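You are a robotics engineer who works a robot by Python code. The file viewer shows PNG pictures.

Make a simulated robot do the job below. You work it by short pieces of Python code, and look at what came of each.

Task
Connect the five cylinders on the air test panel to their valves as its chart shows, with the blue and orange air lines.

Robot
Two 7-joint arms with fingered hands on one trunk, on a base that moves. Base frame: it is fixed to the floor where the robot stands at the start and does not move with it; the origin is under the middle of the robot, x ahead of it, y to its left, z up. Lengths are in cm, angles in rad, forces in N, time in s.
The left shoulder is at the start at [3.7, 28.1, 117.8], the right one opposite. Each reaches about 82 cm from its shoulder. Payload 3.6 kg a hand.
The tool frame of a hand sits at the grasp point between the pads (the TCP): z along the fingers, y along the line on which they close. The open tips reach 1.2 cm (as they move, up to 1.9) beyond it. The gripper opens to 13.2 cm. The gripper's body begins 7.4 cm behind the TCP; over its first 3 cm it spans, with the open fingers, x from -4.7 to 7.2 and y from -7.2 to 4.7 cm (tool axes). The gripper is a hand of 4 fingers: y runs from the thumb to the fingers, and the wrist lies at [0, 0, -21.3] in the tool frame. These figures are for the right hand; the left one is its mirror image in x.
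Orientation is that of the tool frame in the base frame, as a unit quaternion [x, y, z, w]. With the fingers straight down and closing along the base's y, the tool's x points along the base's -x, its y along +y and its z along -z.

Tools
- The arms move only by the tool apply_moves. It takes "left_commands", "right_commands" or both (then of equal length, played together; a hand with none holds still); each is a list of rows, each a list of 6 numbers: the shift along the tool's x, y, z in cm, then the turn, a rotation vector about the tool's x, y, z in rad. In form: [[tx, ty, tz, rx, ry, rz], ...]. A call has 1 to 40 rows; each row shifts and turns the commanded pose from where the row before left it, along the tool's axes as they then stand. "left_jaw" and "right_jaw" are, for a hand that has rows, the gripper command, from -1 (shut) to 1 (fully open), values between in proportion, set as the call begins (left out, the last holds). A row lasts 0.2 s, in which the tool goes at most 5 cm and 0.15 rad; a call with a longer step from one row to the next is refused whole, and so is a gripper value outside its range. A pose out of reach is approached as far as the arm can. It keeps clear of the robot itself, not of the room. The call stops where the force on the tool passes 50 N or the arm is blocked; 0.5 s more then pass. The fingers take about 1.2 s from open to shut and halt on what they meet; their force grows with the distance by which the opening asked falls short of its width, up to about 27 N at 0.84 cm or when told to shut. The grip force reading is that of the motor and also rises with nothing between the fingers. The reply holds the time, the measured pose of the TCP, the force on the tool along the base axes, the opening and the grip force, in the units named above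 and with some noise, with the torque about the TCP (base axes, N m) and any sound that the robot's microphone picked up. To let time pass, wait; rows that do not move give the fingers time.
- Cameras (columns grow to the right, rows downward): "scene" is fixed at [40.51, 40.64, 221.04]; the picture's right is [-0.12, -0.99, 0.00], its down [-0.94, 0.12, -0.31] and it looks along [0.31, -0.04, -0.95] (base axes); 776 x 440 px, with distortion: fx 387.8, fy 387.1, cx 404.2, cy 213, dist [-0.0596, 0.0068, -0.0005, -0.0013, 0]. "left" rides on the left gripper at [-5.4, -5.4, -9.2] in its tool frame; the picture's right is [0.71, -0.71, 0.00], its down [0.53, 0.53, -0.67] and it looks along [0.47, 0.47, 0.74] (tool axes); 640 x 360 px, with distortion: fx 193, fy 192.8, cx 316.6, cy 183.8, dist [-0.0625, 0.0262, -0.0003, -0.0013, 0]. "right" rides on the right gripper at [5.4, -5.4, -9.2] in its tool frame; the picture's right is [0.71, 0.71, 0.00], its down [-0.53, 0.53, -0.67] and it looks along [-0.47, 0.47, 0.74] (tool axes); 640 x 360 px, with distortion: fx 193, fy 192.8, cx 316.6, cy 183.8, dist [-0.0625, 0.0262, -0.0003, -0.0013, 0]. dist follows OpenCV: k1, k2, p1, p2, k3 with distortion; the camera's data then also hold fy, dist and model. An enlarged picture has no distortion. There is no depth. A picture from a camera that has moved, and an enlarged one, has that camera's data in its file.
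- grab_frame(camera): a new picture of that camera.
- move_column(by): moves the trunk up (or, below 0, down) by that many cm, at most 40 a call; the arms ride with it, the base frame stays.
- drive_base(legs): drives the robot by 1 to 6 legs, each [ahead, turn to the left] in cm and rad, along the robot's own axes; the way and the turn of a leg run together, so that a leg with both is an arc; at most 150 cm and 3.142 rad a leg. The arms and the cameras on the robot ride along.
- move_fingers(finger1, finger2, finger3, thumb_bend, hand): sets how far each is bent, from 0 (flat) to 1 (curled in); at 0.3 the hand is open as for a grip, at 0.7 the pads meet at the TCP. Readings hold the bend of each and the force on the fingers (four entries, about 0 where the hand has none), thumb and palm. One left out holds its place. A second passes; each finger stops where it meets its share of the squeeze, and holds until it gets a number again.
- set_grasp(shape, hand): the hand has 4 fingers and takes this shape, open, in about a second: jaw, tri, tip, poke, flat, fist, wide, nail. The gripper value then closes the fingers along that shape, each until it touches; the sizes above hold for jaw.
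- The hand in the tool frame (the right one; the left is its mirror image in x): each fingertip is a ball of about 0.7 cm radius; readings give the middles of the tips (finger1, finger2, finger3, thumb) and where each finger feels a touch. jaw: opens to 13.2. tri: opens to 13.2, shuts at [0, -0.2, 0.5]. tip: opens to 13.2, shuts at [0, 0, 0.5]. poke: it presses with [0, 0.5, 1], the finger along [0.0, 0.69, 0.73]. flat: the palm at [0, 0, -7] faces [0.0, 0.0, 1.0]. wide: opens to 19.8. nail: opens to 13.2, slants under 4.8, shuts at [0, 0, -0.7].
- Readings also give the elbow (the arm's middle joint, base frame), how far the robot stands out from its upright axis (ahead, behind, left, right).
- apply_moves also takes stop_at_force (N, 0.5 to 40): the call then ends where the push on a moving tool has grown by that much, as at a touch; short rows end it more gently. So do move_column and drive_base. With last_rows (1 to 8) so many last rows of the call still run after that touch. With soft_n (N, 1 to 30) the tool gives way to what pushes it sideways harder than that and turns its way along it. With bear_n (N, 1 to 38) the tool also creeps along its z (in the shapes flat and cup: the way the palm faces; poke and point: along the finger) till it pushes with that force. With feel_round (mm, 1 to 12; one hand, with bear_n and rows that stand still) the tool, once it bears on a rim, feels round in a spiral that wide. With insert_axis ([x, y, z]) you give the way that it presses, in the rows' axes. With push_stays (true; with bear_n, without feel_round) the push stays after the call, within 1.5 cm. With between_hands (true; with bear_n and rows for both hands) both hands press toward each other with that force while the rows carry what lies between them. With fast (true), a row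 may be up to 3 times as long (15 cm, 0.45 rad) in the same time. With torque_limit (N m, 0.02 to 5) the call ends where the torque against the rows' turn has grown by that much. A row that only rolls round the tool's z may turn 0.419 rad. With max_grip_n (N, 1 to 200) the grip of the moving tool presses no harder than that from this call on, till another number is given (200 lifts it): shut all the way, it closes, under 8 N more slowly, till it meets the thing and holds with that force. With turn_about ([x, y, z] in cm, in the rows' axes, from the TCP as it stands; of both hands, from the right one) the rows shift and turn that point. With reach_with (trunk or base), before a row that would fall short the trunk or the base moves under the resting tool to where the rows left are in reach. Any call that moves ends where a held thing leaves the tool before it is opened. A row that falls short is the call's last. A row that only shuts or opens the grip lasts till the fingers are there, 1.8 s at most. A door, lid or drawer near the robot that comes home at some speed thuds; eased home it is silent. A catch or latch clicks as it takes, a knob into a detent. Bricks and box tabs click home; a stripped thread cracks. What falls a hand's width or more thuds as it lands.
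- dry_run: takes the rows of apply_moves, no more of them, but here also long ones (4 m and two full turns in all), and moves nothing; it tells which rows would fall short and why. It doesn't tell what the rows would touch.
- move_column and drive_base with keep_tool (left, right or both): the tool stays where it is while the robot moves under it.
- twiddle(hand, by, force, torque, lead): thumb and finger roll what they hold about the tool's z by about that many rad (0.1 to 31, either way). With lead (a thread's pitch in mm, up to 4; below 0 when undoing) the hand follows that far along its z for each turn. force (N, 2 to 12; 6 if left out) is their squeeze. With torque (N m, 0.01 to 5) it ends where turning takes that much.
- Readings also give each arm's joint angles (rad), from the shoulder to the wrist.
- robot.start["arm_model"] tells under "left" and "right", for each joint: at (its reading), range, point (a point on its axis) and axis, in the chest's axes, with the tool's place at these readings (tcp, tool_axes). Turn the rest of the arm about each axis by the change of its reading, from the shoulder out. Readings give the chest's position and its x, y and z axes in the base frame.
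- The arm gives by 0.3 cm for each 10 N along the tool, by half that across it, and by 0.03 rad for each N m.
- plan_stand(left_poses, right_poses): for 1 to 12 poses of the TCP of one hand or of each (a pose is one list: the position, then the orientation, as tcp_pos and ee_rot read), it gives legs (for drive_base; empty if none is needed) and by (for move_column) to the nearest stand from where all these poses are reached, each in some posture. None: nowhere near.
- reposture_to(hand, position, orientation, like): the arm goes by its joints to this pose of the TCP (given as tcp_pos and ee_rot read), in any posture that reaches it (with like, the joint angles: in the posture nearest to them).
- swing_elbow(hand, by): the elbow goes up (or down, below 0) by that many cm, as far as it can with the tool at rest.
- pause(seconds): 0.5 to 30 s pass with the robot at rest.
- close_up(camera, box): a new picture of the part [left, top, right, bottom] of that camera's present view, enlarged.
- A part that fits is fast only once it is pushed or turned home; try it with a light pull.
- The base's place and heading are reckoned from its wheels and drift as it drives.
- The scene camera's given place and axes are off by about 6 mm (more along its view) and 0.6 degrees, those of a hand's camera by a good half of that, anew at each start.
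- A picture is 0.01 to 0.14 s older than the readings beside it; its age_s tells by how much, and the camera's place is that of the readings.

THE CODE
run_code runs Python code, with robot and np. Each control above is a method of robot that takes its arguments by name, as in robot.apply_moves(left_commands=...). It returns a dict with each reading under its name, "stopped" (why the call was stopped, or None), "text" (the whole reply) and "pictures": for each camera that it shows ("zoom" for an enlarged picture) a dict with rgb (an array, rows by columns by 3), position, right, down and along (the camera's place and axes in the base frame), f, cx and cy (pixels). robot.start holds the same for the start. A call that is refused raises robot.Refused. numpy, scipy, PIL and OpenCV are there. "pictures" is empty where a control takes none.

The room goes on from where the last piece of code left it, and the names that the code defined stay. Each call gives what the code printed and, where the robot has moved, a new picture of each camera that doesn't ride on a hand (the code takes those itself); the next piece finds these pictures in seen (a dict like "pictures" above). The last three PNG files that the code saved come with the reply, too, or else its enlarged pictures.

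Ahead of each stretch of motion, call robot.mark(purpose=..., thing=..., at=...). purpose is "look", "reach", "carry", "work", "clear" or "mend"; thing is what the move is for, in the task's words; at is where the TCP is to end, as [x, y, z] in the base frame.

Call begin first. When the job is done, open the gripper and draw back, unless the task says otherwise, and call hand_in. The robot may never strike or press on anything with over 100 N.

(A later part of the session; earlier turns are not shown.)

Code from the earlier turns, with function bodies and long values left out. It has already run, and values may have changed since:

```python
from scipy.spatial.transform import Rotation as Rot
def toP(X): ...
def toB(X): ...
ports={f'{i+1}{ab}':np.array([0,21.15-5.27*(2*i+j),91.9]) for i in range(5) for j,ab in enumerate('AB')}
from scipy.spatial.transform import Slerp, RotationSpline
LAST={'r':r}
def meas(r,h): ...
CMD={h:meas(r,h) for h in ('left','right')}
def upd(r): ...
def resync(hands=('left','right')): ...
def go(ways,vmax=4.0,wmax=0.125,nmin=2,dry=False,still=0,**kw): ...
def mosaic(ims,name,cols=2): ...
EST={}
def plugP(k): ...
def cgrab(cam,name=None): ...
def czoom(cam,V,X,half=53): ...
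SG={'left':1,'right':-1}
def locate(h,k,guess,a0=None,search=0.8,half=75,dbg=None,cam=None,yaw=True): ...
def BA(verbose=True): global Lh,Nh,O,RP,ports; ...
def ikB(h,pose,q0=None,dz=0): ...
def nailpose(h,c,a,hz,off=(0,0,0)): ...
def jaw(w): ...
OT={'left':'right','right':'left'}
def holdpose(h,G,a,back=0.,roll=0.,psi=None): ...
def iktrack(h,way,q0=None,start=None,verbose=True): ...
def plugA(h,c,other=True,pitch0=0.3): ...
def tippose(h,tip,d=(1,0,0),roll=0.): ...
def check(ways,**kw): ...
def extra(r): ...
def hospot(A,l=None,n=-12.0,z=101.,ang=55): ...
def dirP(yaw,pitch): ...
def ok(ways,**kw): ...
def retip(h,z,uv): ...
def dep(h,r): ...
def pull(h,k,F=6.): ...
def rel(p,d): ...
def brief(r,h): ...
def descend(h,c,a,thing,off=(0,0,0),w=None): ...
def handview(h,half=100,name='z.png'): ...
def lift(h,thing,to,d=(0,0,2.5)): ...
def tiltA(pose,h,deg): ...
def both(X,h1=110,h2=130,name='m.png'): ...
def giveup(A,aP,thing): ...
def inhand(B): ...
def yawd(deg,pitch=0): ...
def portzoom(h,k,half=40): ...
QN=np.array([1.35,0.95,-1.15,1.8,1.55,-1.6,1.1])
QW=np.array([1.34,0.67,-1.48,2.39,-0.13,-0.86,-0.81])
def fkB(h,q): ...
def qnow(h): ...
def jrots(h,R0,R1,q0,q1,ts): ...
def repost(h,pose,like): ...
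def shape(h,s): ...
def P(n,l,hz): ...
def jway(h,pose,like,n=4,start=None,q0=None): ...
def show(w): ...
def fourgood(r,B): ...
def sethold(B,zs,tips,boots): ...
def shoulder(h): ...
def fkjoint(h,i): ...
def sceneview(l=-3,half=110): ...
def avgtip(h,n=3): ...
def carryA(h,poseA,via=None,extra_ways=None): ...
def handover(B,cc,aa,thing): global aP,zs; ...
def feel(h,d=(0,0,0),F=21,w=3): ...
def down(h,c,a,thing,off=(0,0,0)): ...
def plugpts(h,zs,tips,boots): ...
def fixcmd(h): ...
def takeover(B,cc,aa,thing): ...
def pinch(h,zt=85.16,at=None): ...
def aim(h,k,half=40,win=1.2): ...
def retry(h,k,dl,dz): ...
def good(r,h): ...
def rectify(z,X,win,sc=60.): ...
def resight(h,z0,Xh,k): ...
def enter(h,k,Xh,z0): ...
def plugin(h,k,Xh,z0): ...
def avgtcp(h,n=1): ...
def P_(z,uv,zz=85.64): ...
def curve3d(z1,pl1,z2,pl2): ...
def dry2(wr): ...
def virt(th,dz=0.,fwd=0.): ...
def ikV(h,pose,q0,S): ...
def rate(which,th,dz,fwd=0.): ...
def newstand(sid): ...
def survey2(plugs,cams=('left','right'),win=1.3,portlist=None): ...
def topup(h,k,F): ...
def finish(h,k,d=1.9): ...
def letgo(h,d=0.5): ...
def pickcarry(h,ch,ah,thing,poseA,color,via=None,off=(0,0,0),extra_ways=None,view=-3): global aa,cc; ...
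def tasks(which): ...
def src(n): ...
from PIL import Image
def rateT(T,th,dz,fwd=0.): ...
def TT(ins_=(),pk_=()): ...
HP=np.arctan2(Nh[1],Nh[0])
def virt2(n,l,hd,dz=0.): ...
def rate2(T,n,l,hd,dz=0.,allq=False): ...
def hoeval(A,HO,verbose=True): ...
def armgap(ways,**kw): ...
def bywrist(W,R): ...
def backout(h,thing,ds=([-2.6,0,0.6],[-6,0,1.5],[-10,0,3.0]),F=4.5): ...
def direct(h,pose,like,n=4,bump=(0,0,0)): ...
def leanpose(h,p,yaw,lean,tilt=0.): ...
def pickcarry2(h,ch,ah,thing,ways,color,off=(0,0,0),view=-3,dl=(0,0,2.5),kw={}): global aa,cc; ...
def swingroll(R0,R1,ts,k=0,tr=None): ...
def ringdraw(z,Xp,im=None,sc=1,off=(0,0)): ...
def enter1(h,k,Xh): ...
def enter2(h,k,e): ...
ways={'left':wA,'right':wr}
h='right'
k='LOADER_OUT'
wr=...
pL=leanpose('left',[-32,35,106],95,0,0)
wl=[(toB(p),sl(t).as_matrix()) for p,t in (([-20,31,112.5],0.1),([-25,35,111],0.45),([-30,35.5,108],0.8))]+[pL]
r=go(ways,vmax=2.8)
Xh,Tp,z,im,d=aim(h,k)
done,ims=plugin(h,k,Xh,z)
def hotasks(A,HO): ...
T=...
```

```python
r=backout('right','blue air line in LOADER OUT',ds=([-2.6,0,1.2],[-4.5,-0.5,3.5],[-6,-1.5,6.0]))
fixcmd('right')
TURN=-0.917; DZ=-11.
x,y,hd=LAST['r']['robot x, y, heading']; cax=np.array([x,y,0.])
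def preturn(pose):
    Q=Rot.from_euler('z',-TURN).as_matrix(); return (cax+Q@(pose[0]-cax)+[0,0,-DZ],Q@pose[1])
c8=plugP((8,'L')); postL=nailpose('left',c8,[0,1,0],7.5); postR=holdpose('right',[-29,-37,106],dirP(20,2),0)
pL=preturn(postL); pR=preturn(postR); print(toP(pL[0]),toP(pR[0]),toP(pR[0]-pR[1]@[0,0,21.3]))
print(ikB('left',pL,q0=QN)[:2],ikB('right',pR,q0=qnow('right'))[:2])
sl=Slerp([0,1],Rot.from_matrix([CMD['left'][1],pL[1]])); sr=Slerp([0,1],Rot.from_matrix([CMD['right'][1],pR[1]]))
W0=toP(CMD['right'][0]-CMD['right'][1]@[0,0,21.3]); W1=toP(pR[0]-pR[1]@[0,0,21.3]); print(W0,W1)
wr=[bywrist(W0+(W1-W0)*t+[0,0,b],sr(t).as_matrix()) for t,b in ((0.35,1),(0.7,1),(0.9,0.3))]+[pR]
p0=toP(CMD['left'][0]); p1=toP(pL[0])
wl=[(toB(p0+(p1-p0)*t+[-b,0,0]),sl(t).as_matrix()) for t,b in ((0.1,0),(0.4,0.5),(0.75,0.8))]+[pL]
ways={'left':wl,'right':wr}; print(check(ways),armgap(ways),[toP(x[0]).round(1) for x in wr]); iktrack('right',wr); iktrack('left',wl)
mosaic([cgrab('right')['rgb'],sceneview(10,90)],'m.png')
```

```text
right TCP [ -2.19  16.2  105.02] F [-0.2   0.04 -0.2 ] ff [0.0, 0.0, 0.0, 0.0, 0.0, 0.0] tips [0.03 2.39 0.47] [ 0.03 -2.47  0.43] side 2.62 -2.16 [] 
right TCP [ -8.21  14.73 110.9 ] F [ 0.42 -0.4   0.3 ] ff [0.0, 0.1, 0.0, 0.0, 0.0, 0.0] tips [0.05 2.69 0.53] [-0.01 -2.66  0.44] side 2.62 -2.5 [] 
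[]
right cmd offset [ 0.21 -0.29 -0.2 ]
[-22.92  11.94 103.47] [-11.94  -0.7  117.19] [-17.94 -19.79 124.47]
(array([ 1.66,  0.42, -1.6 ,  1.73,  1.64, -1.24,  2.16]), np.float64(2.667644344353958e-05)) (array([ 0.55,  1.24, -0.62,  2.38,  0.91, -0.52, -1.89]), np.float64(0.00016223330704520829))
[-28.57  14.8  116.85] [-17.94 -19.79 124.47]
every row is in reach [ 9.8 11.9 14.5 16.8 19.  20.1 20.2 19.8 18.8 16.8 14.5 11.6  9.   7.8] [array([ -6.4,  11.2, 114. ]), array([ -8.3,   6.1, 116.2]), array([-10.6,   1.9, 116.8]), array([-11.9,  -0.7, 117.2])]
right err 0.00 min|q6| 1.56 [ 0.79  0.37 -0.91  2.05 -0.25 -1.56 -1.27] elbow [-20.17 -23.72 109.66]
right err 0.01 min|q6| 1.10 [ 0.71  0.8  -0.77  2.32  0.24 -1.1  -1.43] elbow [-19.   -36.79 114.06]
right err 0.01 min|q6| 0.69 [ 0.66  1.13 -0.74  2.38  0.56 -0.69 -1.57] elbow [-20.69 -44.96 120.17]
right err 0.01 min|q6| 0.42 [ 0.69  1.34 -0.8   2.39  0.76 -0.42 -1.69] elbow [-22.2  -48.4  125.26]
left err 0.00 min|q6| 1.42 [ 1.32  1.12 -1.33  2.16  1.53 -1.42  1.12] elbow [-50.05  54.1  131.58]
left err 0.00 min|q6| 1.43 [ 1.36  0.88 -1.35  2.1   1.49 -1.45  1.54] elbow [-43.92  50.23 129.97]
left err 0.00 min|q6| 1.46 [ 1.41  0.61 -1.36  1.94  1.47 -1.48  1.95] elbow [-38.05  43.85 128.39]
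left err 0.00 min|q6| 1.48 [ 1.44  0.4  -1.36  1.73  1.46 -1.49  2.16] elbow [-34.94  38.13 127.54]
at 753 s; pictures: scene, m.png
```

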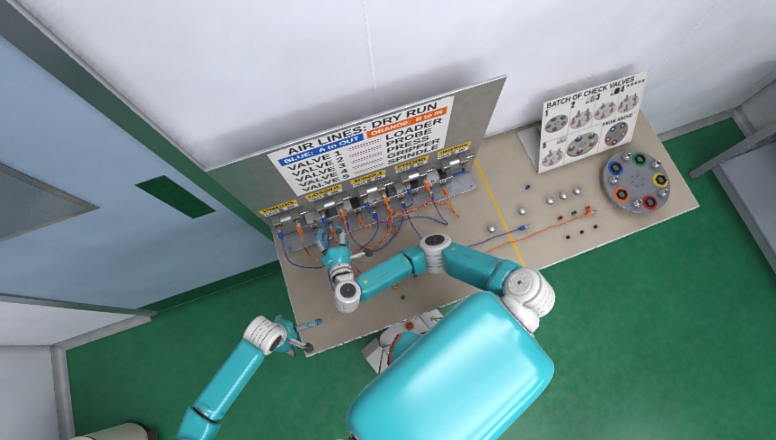

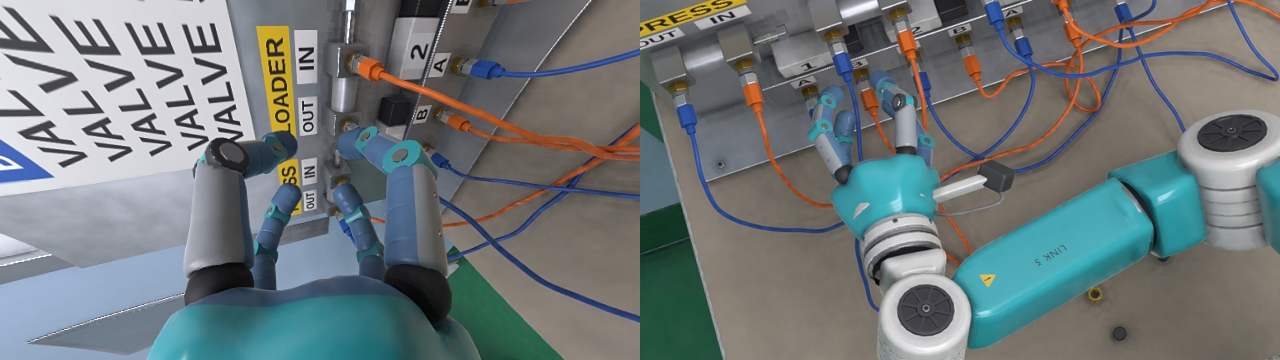

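```python
robot.mark(purpose='reach',thing='orange air line (left plug, for valve 4 B)',at=[float(x) for x in postL[0]])
r=go(ways,right_jaw=jaw(4.8),left_jaw=jaw(2.3)); brief(r,'left'); brief(r,'right'); print(extra(r),qnow('right'),r['stands out'])
S=cgrab('scene'); z=czoom('scene',S,toB([-25,-62,86]),53); Image.fromarray(z['rgb']).save('s.png'); zS8=z
mosaic([cgrab('left')['rgb'],cgrab('right')['rgb']],'m.png')
```

```text
left TCP [-22.86  11.89 103.6 ] F [ 0.37 -0.19  0.3 ] ff [0.0, 0.0, 0.0, 0.0, 0.1, 0.0] tips [ 0.03  1.8  -0.67] [-0.01 -1.85 -0.64] side -9.29 9.15 [] 
right TCP [-12.    -0.47 117.24] F [ 0.86  0.62 -0.5 ] ff [0.1, 0.0, 0.0, 0.0, 0.1, 0.0] tips [-0.04  3.11  0.52] [ 0.03 -3.08  0.52] side 3.08 -3.03 [] 
[] [ 0.66  1.32 -0.76  2.39  0.78 -0.44 -1.72] [46.3, 25.8, 35.9, 62.8]
at 756 s; pictures: scene, s.png, m.png
```

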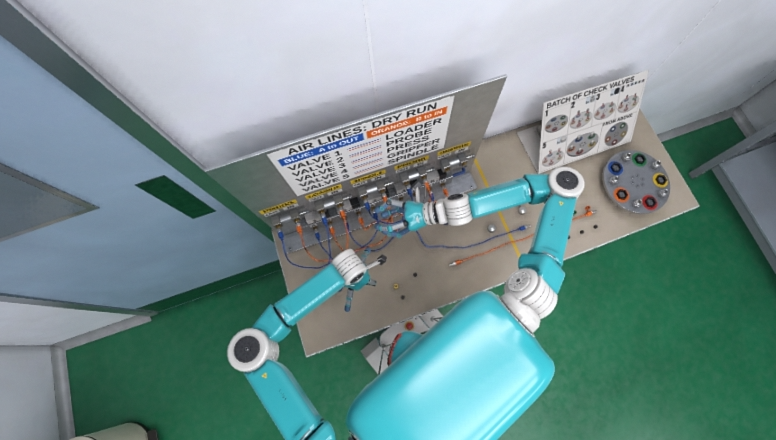

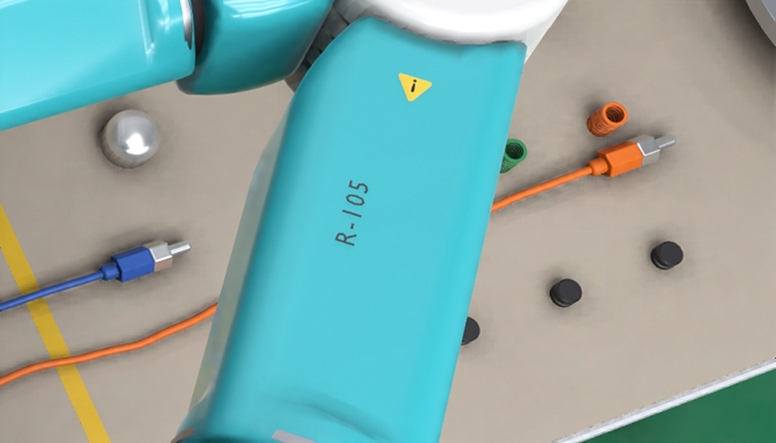

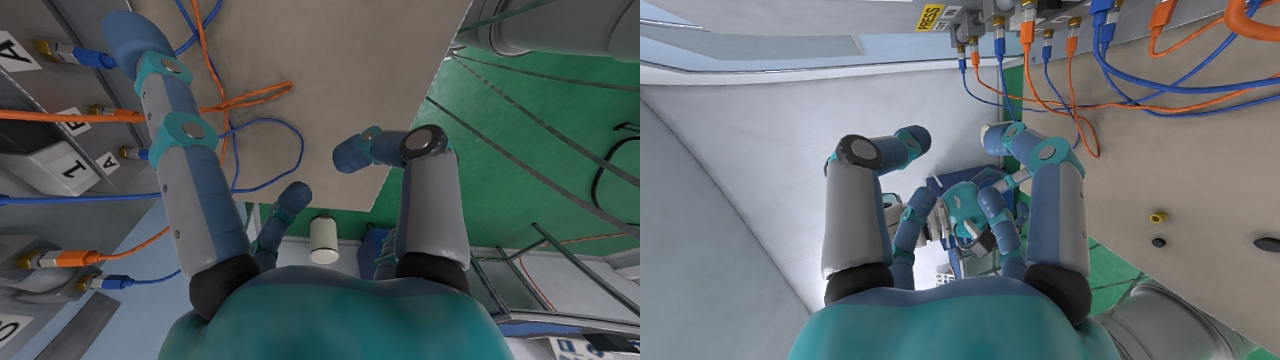

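```python
r=upd(robot.drive_base(legs=[[0,TURN]])); print(r['text']); resync()
for h in ('left','right'): print(h,toP(meas(r,h)[0]))
mosaic([cgrab('left')['rgb'],cgrab('right')['rgb']],'m.png')
```

```text
clock: 759.3
left_tcp_pos: [63.62, 22.71, 103.36]
left_ee_rot: [0.624, 0.781, 0.002, 0.0]
left_contact_force: [-0.1, -0.2, -0.8]
left_wrist_torque: [0.0, 0.02, -0.01]
left_grip_width: 2.37
left_grip_force: 0.1
left_shape: nail
left_bend: [0.08, 0.69, 0.1, 0.56]
left_finger forces: [0.0, 0.0, 0.1, 0.0, 0.1, 0.0]
left_fingertips: [[-9.29, -0.02, -0.66], [0.03, 1.8, -0.67], [9.15, -0.04, -0.48], [-0.01, -1.85, -0.64]]
left_joint angles: [1.435, 0.387, -1.351, 1.726, 1.449, -1.501, 2.162]
left_elbow: [71.02, 50.51, 127.62]
right_tcp_pos: [64.09, 6.11, 117.31]
right_ee_rot: [-0.514, 0.637, -0.061, 0.571]
right_contact_force: [0.2, 0.2, 0.0]
right_wrist_torque: [0.0, 0.01, 0.02]
right_grip_width: 4.79
right_grip_force: 0.2
right_shape: jaw
right_bend: [0.56, 0.56, 0.56, 0.55]
right_finger forces: [0.1, 0.0, 0.1, 0.0, 0.1, 0.0]
right_fingertips: [[3.08, 0.05, 0.47], [-0.04, 3.11, 0.52], [-3.03, 0.04, 0.49], [0.03, -3.08, 0.52]]
right_joint angles: [0.66, 1.321, -0.764, 2.386, 0.784, -0.435, -1.724]
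right_elbow: [25.32, -23.74, 125.1]
trunk travel left (down, up): [-56.9, 10.7]
robot x, y, heading: [28.29, 34.72, -0.33]
stands out: [46.4, 25.0, 36.0, 62.9]
chest position: [28.74, 34.58, 129.22]
chest axes: [[0.9462, -0.3237, -0.0039], [0.3237, 0.9462, -0.0001], [0.0038, -0.0012, 1.0]]
left [-24.19 -17.51 103.36]
right [-27.41 -33.8  117.31]
at 759 s; pictures: scene, m.png
```

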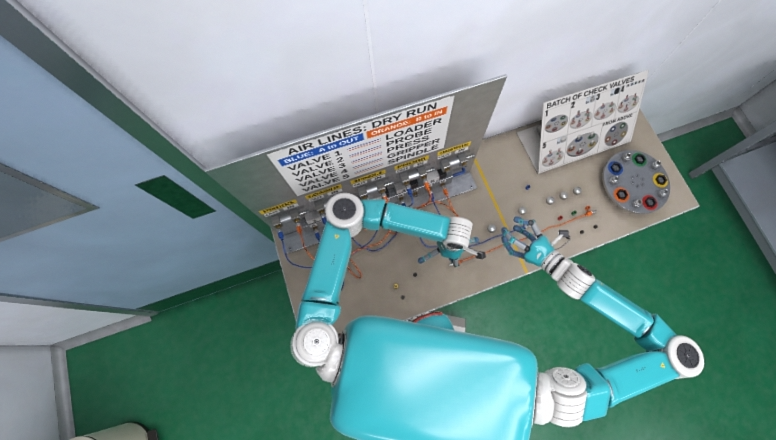

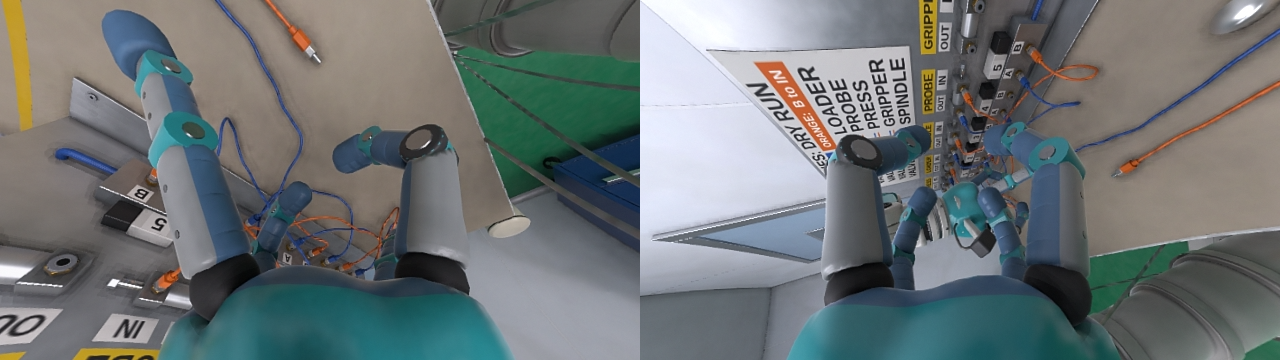

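```python
x,y,hd=LAST['r']['robot x, y, heading']; ax=toP(np.array([x,y,0.])); print(ax,hd-HP)
newstand(3); survey2([(8,'L')]); BA(verbose=False); print(EST['st',3],EST['st',2])
for dz in (-8,-11,-14): rate2(T,ax[0],ax[1],hd-HP,dz)
for f in (2,4): rate2(T,ax[0]+f*np.cos(hd-HP),ax[1]+f*np.sin(hd-HP),hd-HP,-11)
S=cgrab('scene'); z=czoom('scene',S,toB([-25,-62,86]),53); Image.fromarray(z['rgb']).save('s.png'); zS8=z
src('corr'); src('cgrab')
```

```text
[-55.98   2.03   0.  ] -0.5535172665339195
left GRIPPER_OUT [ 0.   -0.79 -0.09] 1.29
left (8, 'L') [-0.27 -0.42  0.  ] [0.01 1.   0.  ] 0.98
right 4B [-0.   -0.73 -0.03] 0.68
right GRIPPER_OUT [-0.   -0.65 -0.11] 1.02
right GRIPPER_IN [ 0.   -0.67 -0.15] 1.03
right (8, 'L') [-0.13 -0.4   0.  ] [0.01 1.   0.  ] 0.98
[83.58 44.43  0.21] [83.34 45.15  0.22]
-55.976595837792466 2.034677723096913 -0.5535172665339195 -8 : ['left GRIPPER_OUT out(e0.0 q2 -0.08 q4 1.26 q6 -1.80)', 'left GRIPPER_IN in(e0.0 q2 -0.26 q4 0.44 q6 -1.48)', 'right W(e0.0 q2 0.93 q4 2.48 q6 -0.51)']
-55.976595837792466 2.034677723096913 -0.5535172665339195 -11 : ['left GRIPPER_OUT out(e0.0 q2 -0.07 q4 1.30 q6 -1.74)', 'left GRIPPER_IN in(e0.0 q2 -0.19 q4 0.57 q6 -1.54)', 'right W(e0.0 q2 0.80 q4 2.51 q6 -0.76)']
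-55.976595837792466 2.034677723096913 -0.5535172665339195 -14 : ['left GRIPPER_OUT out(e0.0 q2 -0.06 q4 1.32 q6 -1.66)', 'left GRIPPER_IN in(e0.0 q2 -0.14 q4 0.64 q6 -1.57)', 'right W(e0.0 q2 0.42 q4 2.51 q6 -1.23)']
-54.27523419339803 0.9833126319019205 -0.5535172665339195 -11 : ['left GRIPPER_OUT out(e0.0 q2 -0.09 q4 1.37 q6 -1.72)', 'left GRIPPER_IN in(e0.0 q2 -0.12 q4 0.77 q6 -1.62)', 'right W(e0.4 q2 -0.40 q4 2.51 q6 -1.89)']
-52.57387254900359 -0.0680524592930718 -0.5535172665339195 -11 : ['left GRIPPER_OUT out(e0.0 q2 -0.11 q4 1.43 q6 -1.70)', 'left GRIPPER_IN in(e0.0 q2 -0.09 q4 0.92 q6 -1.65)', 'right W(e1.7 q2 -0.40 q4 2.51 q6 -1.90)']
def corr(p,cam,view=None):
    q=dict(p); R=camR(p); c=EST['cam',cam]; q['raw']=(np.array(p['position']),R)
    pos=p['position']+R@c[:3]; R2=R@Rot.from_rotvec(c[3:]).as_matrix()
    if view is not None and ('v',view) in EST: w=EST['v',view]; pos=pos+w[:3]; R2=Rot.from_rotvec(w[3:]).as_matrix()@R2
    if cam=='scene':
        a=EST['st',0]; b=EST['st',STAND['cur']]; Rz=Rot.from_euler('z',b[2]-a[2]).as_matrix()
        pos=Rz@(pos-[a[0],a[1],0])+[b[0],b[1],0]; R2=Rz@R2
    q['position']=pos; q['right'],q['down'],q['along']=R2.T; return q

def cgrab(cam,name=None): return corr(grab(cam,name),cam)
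at 759 s; pictures: c.png, s.png
```

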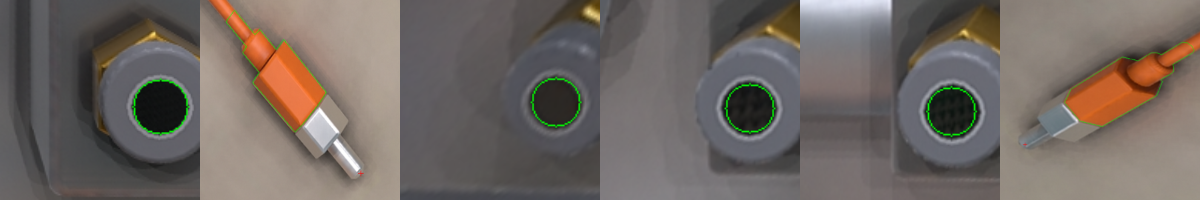

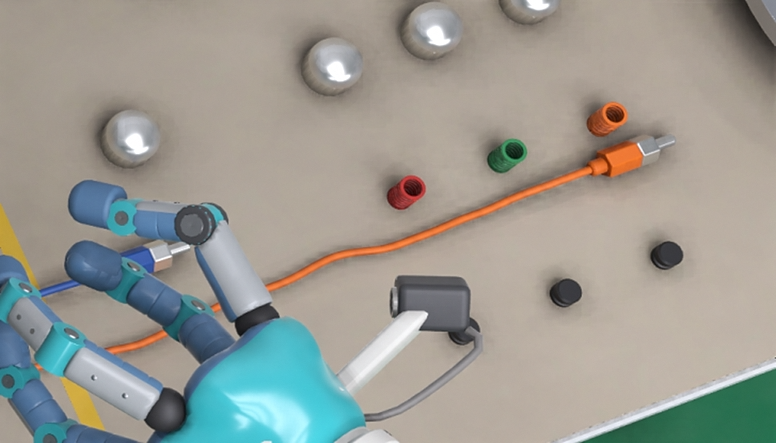

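```python
for nm,uv,zz in [('red base',(401,196),85.1),('green base',(502,160),85.1),('orange base',(602,124),85.1),('red top',(413,186),87),('plug',(622,158),85.64),('tip',(674,140),85.64)]+[('tube',u,85.3) for u in [(595,170),(520,197),(440,230),(380,249),(335,256),(290,281),(215,308),(120,349)]]+[('cap',(566,294),85.5),('cap',(667,256),85.5)]:
    print(nm,P_(zS8,uv,zz).round(2))
print(np.linalg.norm(P_(zS8,(389,190),85.1)-P_(zS8,(411,206),85.1)))
for hh in (86,86.5,87,87.5): print(hh,P_(zS8,(413,186),hh).round(2))
print(plugP((8,'L')),toP(CMD['left'][0]),toP(CMD['right'][0]))
```

```text
red base [-24.06 -63.89  85.1 ]
green base [-24.1  -69.73  85.1 ]
orange base [-24.12 -75.57  85.1 ]
red top [-24.06 -63.75  87.  ]
plug [-26.2  -75.33  85.64]
tip [-26.25 -78.34  85.64]
tube [-26.26 -73.9   85.3 ]
tube [-26.24 -69.55  85.3 ]
tube [-26.41 -64.84  85.3 ]
tube [-26.27 -61.46  85.3 ]
tube [-25.82 -59.12  85.3 ]
tube [-26.22 -56.35  85.3 ]
tube [-26.2  -52.12  85.3 ]
tube [-26.49 -46.63  85.3 ]
cap [-31.69 -69.21  85.5 ]
cap [-31.66 -75.04  85.5 ]
1.3468909073911588
86 [-23.91 -64.26  86.  ]
86.5 [-23.99 -64.01  86.5 ]
87 [-24.06 -63.75  87.  ]
87.5 [-24.13 -63.5   87.5 ]
[-26.14 -22.06  85.64] [-24.06 -17.08 103.36] [-27.06 -33.41 117.31]
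at 759 s; pictures: none, as the robot has not moved
```

```python
r=upd(robot.move_column(by=-11)); print(extra(r)); resync()
for h in ('left','right'): print(h,toP(meas(r,h)[0]),qnow(h))
print(r['chest position'],shoulder('left'),shoulder('right'))
c8=plugP((8,'L')); dbg=[]; res=locate('left',8,c8,a0=[0,1,0],dbg=dbg); print(res)
for HO in (dict(l=-4,n=-22,z=102,ang=45),dict(l=0,n=-22,z=102,ang=45),dict(l=0,n=-22,z=102,ang=35),dict(l=2,n=-23,z=102,ang=40),dict(l=0,n=-22,z=102,ang=55)): hoeval('left',HO)
mosaic([dbg[0],cgrab('left')['rgb']],'m.png')
```

```text
[]
left [-24.2  -17.2   92.49] [ 1.24  0.31 -1.12  1.73  1.26 -1.75  2.12]
right [-27.12 -33.41 106.34] [ 0.87  1.42 -1.02  2.41  0.5  -0.35 -1.38]
[28.93, 34.52, 118.16] [-37.93  23.64 119.54] [-66.97 -24.14 118.93]
(array([-26.17, -22.24,  85.64]), array([0., 1., 0.]), 0.99)
{'l': -4, 'n': -22, 'z': 102, 'ang': 45}  A e0.0 q2 0.96 q4 2.25 q6 -1.39| Aup e0.0 q2 1.12 q4 2.21 q6 -1.48| W e0.0 q2 0.58 q4 2.51 q6 -1.01| G e0.0 q2 0.60 q4 2.26 q6 -0.66| elbowB [-47. -47. 110.]
{'l': 0, 'n': -22, 'z': 102, 'ang': 45}  A e0.0 q2 1.05 q4 2.37 q6 -1.48| Aup e0.0 q2 1.26 q4 2.31 q6 -1.48| W e0.0 q2 0.42 q4 2.51 q6 -1.12| G e0.0 q2 0.46 q4 2.23 q6 -0.76| elbowB [-45. -44. 109.]
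{'l': 0, 'n': -22, 'z': 102, 'ang': 35}  A e0.0 q2 1.04 q4 2.35 q6 -1.48| Aup e0.0 q2 1.22 q4 2.27 q6 -1.52| W e1.5 q2 -0.40 q4 2.51 q6 -1.63| G e0.0 q2 0.38 q4 2.28 q6 -1.03| elbowB [-42. -41. 110.]
{'l': 2, 'n': -23, 'z': 102, 'ang': 40}  A e0.0 q2 1.08 q4 2.43 q6 -1.51| Aup e0.0 q2 1.29 q4 2.36 q6 -1.53| W e0.9 q2 -0.40 q4 2.51 q6 -1.68| G e0.0 q2 0.37 q4 2.27 q6 -0.95| elbowB [-42. -41. 111.]
{'l': 0, 'n': -22, 'z': 102, 'ang': 55}  A e0.0 q2 1.02 q4 2.38 q6 -1.54| Aup e0.0 q2 1.27 q4 2.35 q6 -1.50| W e0.0 q2 0.88 q4 2.39 q6 -0.35| G e0.0 q2 0.53 q4 2.14 q6 -0.46| elbowB [-44. -45. 112.]
at 761 s; pictures: scene, m.png
```

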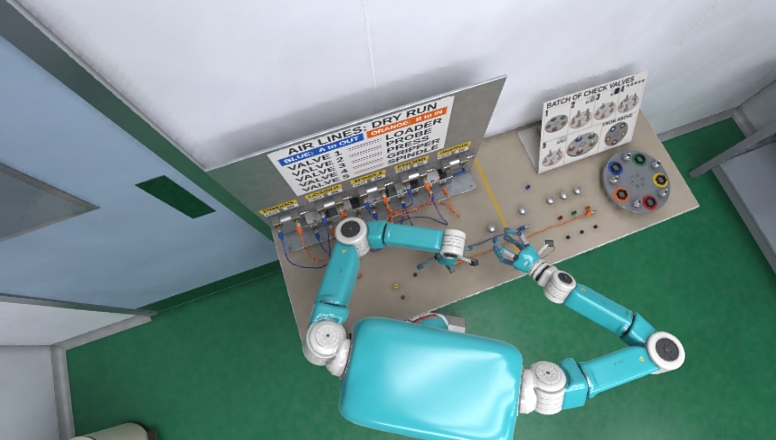

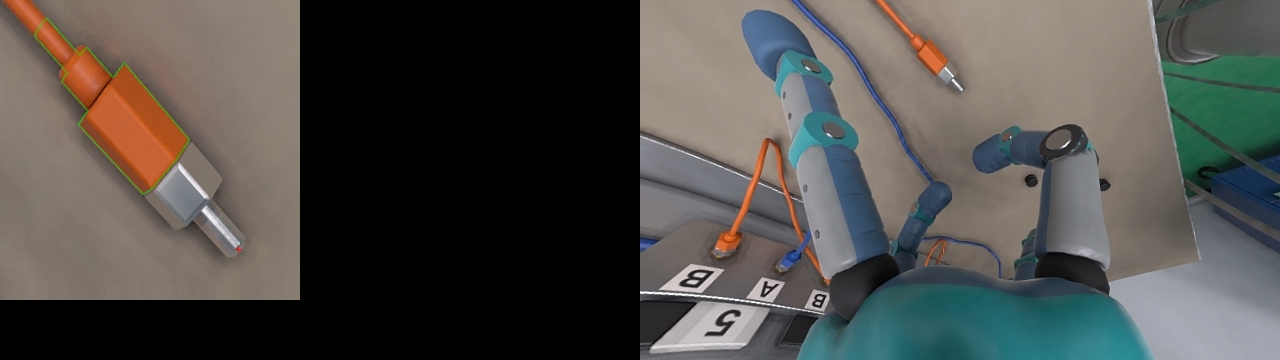

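```python
ch,ah,_=res
w=[nailpose('left',ch,ah,4.5,off=(0.4,0.8,0)),nailpose('left',ch,ah,2.5)]; ok({'left':w},vmax=1.8)
r=go({'left':w},vmax=1.8); brief(r,'left')
dbg=[]; res=locate('left',8,ch,a0=ah,dbg=dbg); print(res)
HO=dict(l=-1,n=-22,z=102,ang=53); poseA,G,pW=hoeval('left',HO)
wA=[leanpose('left',[-28.3,-16,89.6],92,0,1),leanpose('left',[-28.7,-8,93.5],90,0,3),leanpose('left',[-27,-2.5,98.5],78,0,6),poseA]
sb=Slerp([0,1],Rot.from_matrix([CMD['right'][1],pW[1]])); p0=toP(CMD['right'][0]); p1=toP(pW[0]); print(p0,p1)
wB=[(toB(p0+(p1-p0)*t),sb(min(1,t*1.5)).as_matrix()) for t in (0.08,0.3,0.6)]+[pW]
ways={'left':wA,'right':wB}; print(check(ways,vmax=2.0),armgap(ways,vmax=2.0)); iktrack('left',wA); iktrack('right',wB)
mosaic([dbg[0],cgrab('left')['rgb']],'m.png')
```

```text
left TCP [-26.12 -20.83  87.34] F [ 1.   -0.11  1.  ] ff [0.0, 0.1, 0.1, 0.1, 0.1, 0.0] tips [ 0.03  1.8  -0.67] [-0.01 -1.85 -0.64] side -9.29 9.15 [] 
(array([-26.14, -21.91,  85.64]), array([-0.01,  1.  ,  0.  ]), 0.98)
{'l': -1, 'n': -22, 'z': 102, 'ang': 53}  A e0.0 q2 1.02 q4 2.35 q6 -1.47| Aup e0.0 q2 1.24 q4 2.32 q6 -1.48| W e0.0 q2 0.90 q4 2.42 q6 -0.40| G e0.0 q2 0.56 q4 2.17 q6 -0.48| elbowB [-45. -46. 113.]
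[-27.12 -33.41 106.34] [-28.6   -9.76 105.84]
every row is in reach [ 5.   6.   7.2  8.4  9.6 10.2 10.6 10.8 11.  11.2 11.1 10.7  9.9  8.8  7.8  6.9  6.4  6.2]
left err 0.00 min|q6| 1.68 [ 1.17  0.27 -1.18  1.82  1.18 -1.72  2.25] elbow [-13.2    8.77 107.25]
left err 0.00 min|q6| 1.75 [ 1.13  0.47 -1.11  2.21  1.25 -1.8   2.37] elbow [-10.32  14.35 107.91]
left err 0.00 min|q6| 1.81 [ 1.13  0.68 -0.94  2.42  1.43 -1.81  2.19] elbow [ -8.04  19.99 110.78]
left err 0.00 min|q6| 1.78 [ 1.11  0.85 -0.78  2.34  1.6  -1.78  1.53] elbow [ -7.27  25.14 113.11]
right err 0.01 min|q6| 0.31 [ 0.93  1.41 -1.08  2.41  0.53 -0.31 -1.43] elbow [-69.39 -55.39 118.37]
right err 0.01 min|q6| 0.22 [ 1.11  1.34 -1.27  2.4   0.62 -0.22 -1.54] elbow [-66.05 -55.52 119.49]
right err 0.01 min|q6| 0.08 [ 1.37  1.2  -1.52  2.36  0.7  -0.08 -1.62] elbow [-59.79 -54.7  121.94]
right err 0.01 min|q6| 0.17 [ 1.23  0.89 -1.33  2.42  0.56 -0.43 -1.52] elbow [-52.7  -51.97 115.27]
at 763 s; pictures: scene, m.png
```

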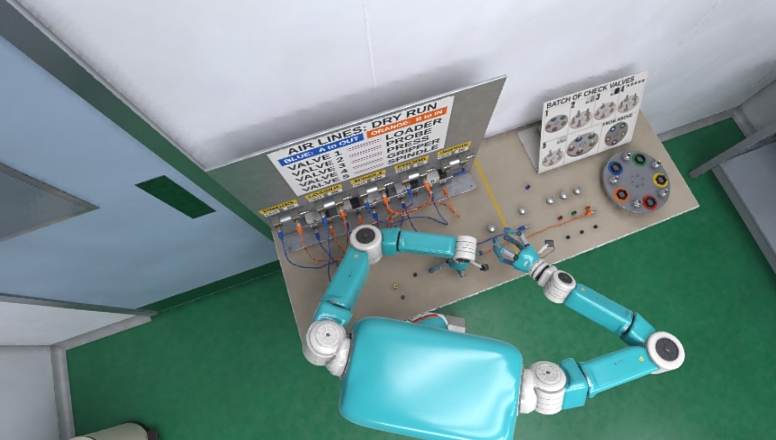

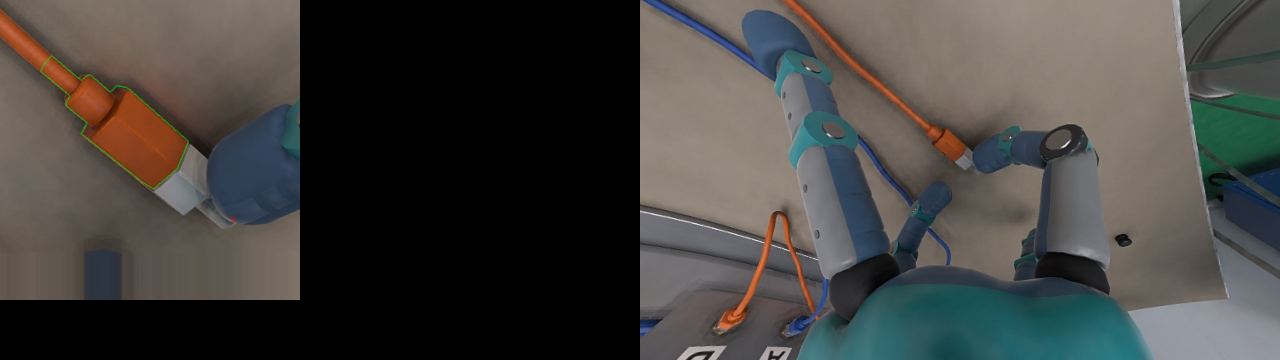

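```python
r=LAST['r']; print(toP(np.array(r['left_elbow'])),qnow('left'))
for q0 in (np.array([1.7,0.35,-1.7,1.6,1.6,-1.2,2.1]),np.array([2.0,0.2,-2.0,1.6,1.9,-1.1,2.1])):
    q,e,m,j=ikB('left',CMD['left'],q0=q0); print(q,e,j[3]); iktrack('left',[nailpose('left',res[0],res[1],0.3)]+wA,q0=q)
S=cgrab('scene'); Image.fromarray(czoom('scene',S,toB([-10,5,100]),70)['rgb']).save('s.png')
```

```text
[-14.79   5.89 108.01] [ 1.22  0.17 -1.2   1.54  1.17 -1.64  2.06]
[ 1.56  0.24 -1.59  1.53  1.53 -1.26  2.14] 2.7173993834252574e-05 [-13.75   3.58 117.79]
left err 0.00 min|q6| 1.23 [ 1.53  0.22 -1.62  1.52  1.5  -1.23  2.15] elbow [-13.87   3.63 116.49]
left err 0.00 min|q6| 1.23 [ 1.59  0.36 -1.58  1.83  1.49 -1.25  2.36] elbow [-11.65   6.31 119.72]
left err 0.00 min|q6| 1.25 [ 1.62  0.59 -1.56  2.21  1.46 -1.26  2.49] elbow [ -8.71  12.35 122.91]
left err 0.00 min|q6| 1.24 [ 1.66  0.87 -1.48  2.43  1.55 -1.24  2.23] elbow [ -7.39  20.17 126.56]
left err 0.01 min|q6| 1.24 [ 1.63  1.09 -1.39  2.36  1.75 -1.26  1.48] elbow [ -7.67  26.95 127.61]
[ 1.73  0.22 -1.77  1.53  1.72 -1.06  2.13] 0.0009469294202910309 [-15.06   2.04 122.38]
left err 0.00 min|q6| 1.03 [ 1.7   0.2  -1.8   1.52  1.68 -1.03  2.15] elbow [-15.13   1.88 121.04]
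left err 0.00 min|q6| 1.02 [ 1.8   0.33 -1.78  1.83  1.65 -1.02  2.37] elbow [-13.5    4.44 125.55]
left err 0.00 min|q6| 0.99 [ 1.87  0.57 -1.79  2.21  1.55 -0.99  2.51] elbow [-11.04  10.33 129.87]
left err 0.00 min|q6| 0.98 [ 1.93  0.86 -1.76  2.43  1.6  -0.98  2.23] elbow [ -9.8   18.75 133.48]
left err 0.01 min|q6| 0.98 [ 1.9   1.09 -1.7   2.36  1.82 -1.05  1.43] elbow [ -9.51  26.13 133.33]
at 763 s; pictures: s.png
```

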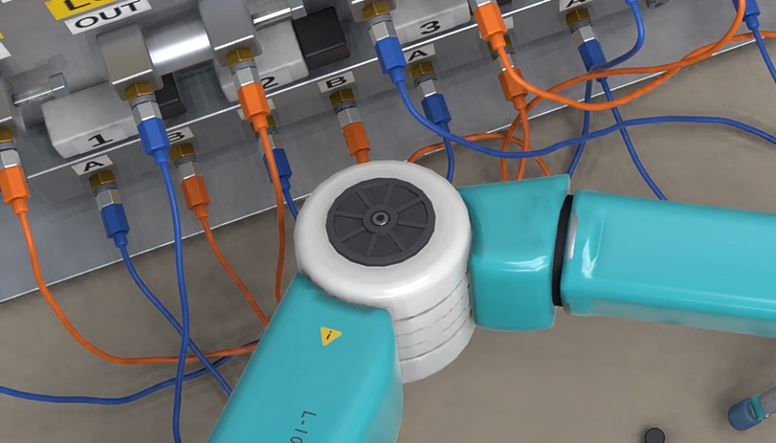

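```python
robot.mark(purpose='reach',thing='orange air line (left plug, for valve 4 B); elbow up, clear of the seated plugs',at=[float(x) for x in CMD['left'][0]])
r=upd(robot.swing_elbow(hand='left',by=14)); brief(r,'left'); print(extra(r),toP(np.array(r['left_elbow'])),qnow('left'))
fixcmd('left')
dbg=[]; res=locate('left',8,res[0],a0=res[1],dbg=dbg); print(res)
iktrack('left',[nailpose('left',res[0],res[1],0.3)]+wA); print(check(ways,vmax=2.0))
mosaic([dbg[0],cgrab('left')['rgb']],'m.png')
```

```text
left TCP [-26.08 -20.85  87.3 ] F [ 0.25 -0.26  0.6 ] ff [0.0, 0.0, 0.0, 0.0, 0.0, 0.0] tips [ 0.03  1.8  -0.67] [-0.01 -1.85 -0.64] side -9.29 9.15 [] 
[] [-14.63   2.66 122.12] [ 1.71  0.22 -1.75  1.54  1.69 -1.08  2.14]
left cmd offset [0.1  0.1  0.03]
(array([-26.13, -21.9 ,  85.64]), array([-0.01,  1.  ,  0.  ]), 0.98)
left err 0.00 min|q6| 1.05 [ 1.68  0.2  -1.79  1.51  1.66 -1.05  2.15] elbow [-14.91   2.08 120.59]
left err 0.00 min|q6| 1.04 [ 1.77  0.33 -1.76  1.83  1.63 -1.04  2.37] elbow [-13.18   4.63 124.97]
left err 0.00 min|q6| 1.02 [ 1.84  0.57 -1.76  2.21  1.53 -1.02  2.51] elbow [-10.64  10.52 129.16]
left err 0.00 min|q6| 1.01 [ 1.9   0.86 -1.73  2.43  1.59 -1.01  2.24] elbow [ -9.37  18.85 132.8 ]
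left err 0.01 min|q6| 1.01 [ 1.87  1.09 -1.67  2.36  1.81 -1.07  1.44] elbow [ -9.16  26.19 132.82]
every row is in reach
at 764 s; pictures: scene, m.png
```

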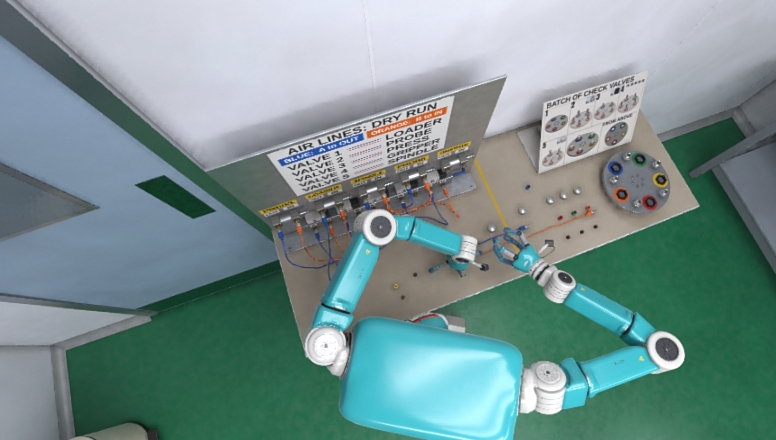

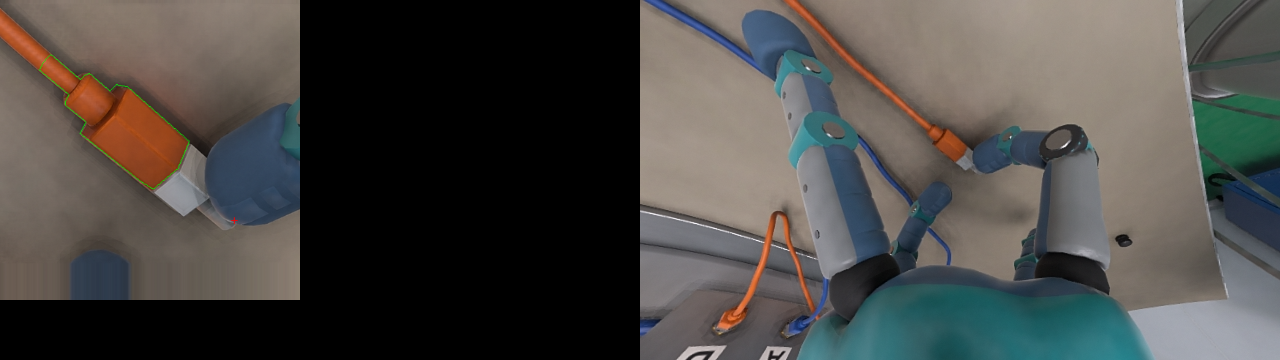

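```python
ch,ah,_=res; h='left'; thing='orange air line (left plug, for valve 4 B)'
r=down(h,ch,ah,thing); ims=[handview(h,name=None)['rgb']]
if max(r[h+'_finger forces'])<1.5:
    r=pinch(h,at=toP(nailpose(h,ch,ah,0)[0])); ims.append(handview(h,name=None)['rgb'])
    if good(r,h):
        r=lift(h,thing,poseA,d=(-0.3,0,2.5))
        if good(r,h):
            w0={'left':wA[:1]}; ok(w0,vmax=1.5); r=go(w0,vmax=1.5); brief(r,h); print(extra(r)); ims.append(handview(h,name=None)['rgb'])
S=cgrab('scene'); z=czoom('scene',S,toB([-25,-62,86]),53); Image.fromarray(z['rgb']).save('s.png'); zS8b=z
mosaic(ims,'m.png')
```

```text
left TCP [-26.22 -20.53  85.24] F [1.01 0.91 2.  ] ff [0.1, 0.0, 0.1, 0.0, 0.0, 0.0] tips [ 0.03  1.8  -0.67] [-0.01 -1.85 -0.64] side -9.29 9.15 [] 
tcp [-26.19 -20.66  85.35] move [ 0.05  0.04 -0.19]
left TCP [-26.28 -20.59  85.26] F [-0.2   0.04  2.4 ] ff [0.1, 4.2, 1.6, 0.1, 4.2, 0.0] tips [ 0.02  1.19 -0.75] [ 0.04 -1.21 -0.69] side -9.39 8.99 [] 
[None, [0.03, 0.86, -0.49], [8.94, -0.03, 0.11], [-0.01, -0.72, -0.55]]
left TCP [-26.32 -20.39  87.39] F [-0.05 -0.71 -0.4 ] ff [0.0, 4.1, 0.1, 0.0, 4.2, 0.0] tips [ 0.02  1.19 -0.75] [ 0.04 -1.21 -0.69] side -8.5 8.57 [] 
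[None, [0.02, 0.76, -0.49], None, [0.05, -0.74, -0.49]]
left TCP [-28.35 -16.01  89.4 ] F [-0.4  -0.43  0.2 ] ff [0.0, 4.1, 0.0, 0.1, 4.1, 0.0] tips [ 0.02  1.19 -0.75] [ 0.04 -1.21 -0.69] side -7.92 8.26 [] 
[]
at 770 s; pictures: scene, s.png, m.png
```

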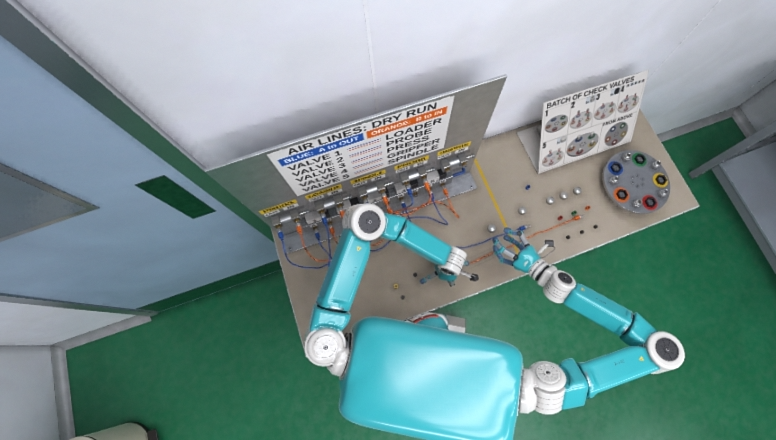

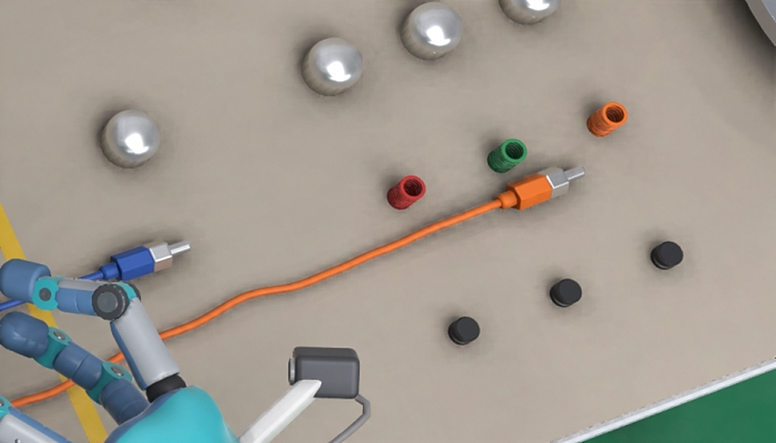

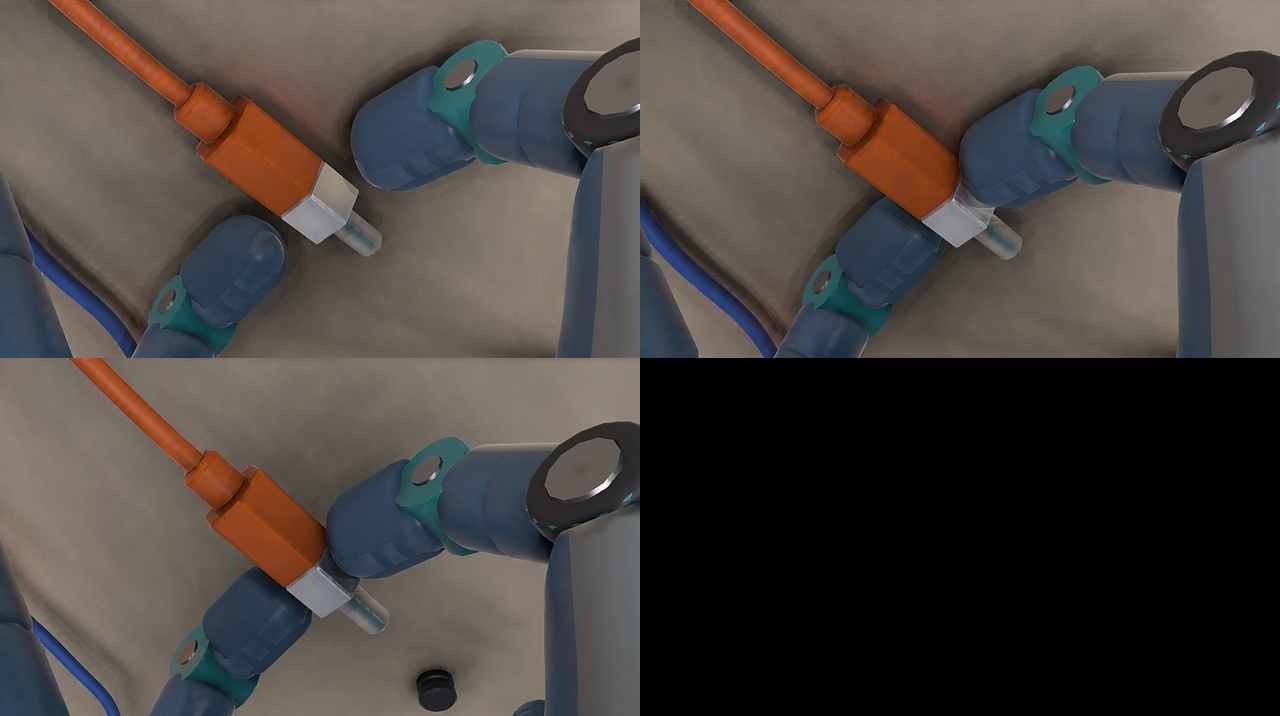

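```python
wB=[(toB(p0+(p1-p0)*t),sb(min(1,t*1.2)).as_matrix()) for t in (0.25,0.58)]+[pW]
ways={'left':wA[1:],'right':wB}; ok(ways,vmax=2.2); print(armgap(ways,vmax=2.2))
r=go(ways,vmax=2.2); brief(r,'left'); print(extra(r),toP(np.array(r['left_elbow'])),qnow('right'))
cc,aa,dbg=plugA('left','o',pitch0=0.2); mosaic(dbg+[cgrab('right')['rgb'],sceneview(-15,100)],'m.png')
S=cgrab('scene'); z=czoom('scene',S,toB([-25,-58,86]),53); Image.fromarray(z['rgb']).save('s.png'); zS8b=z
```

```text
[10.4 11.3 11.7 11.8 11.8 11.9 11.8 11.6 10.9 10.   8.9  7.9  7.   6.4  6.2]
left TCP [-22.08  -0.97 101.97] F [ 0.18  0.37 -0.9 ] ff [0.0, 4.1, 0.0, 0.0, 3.9, 0.0] tips [ 0.01  1.07 -0.77] [ 0.   -1.12 -0.71] side -7.92 8.26 [] 
[] [ -9.26  26.32 133.05] [ 1.21  0.88 -1.31  2.43  0.57 -0.45 -1.54]
A-held: centre [-22.78  -2.11 102.15] yaw/pitch [54.32  3.72] q 5.50 shift [0.04 0.11] pinch at s=1.90
at 774 s; pictures: scene, m.png, s.png
```

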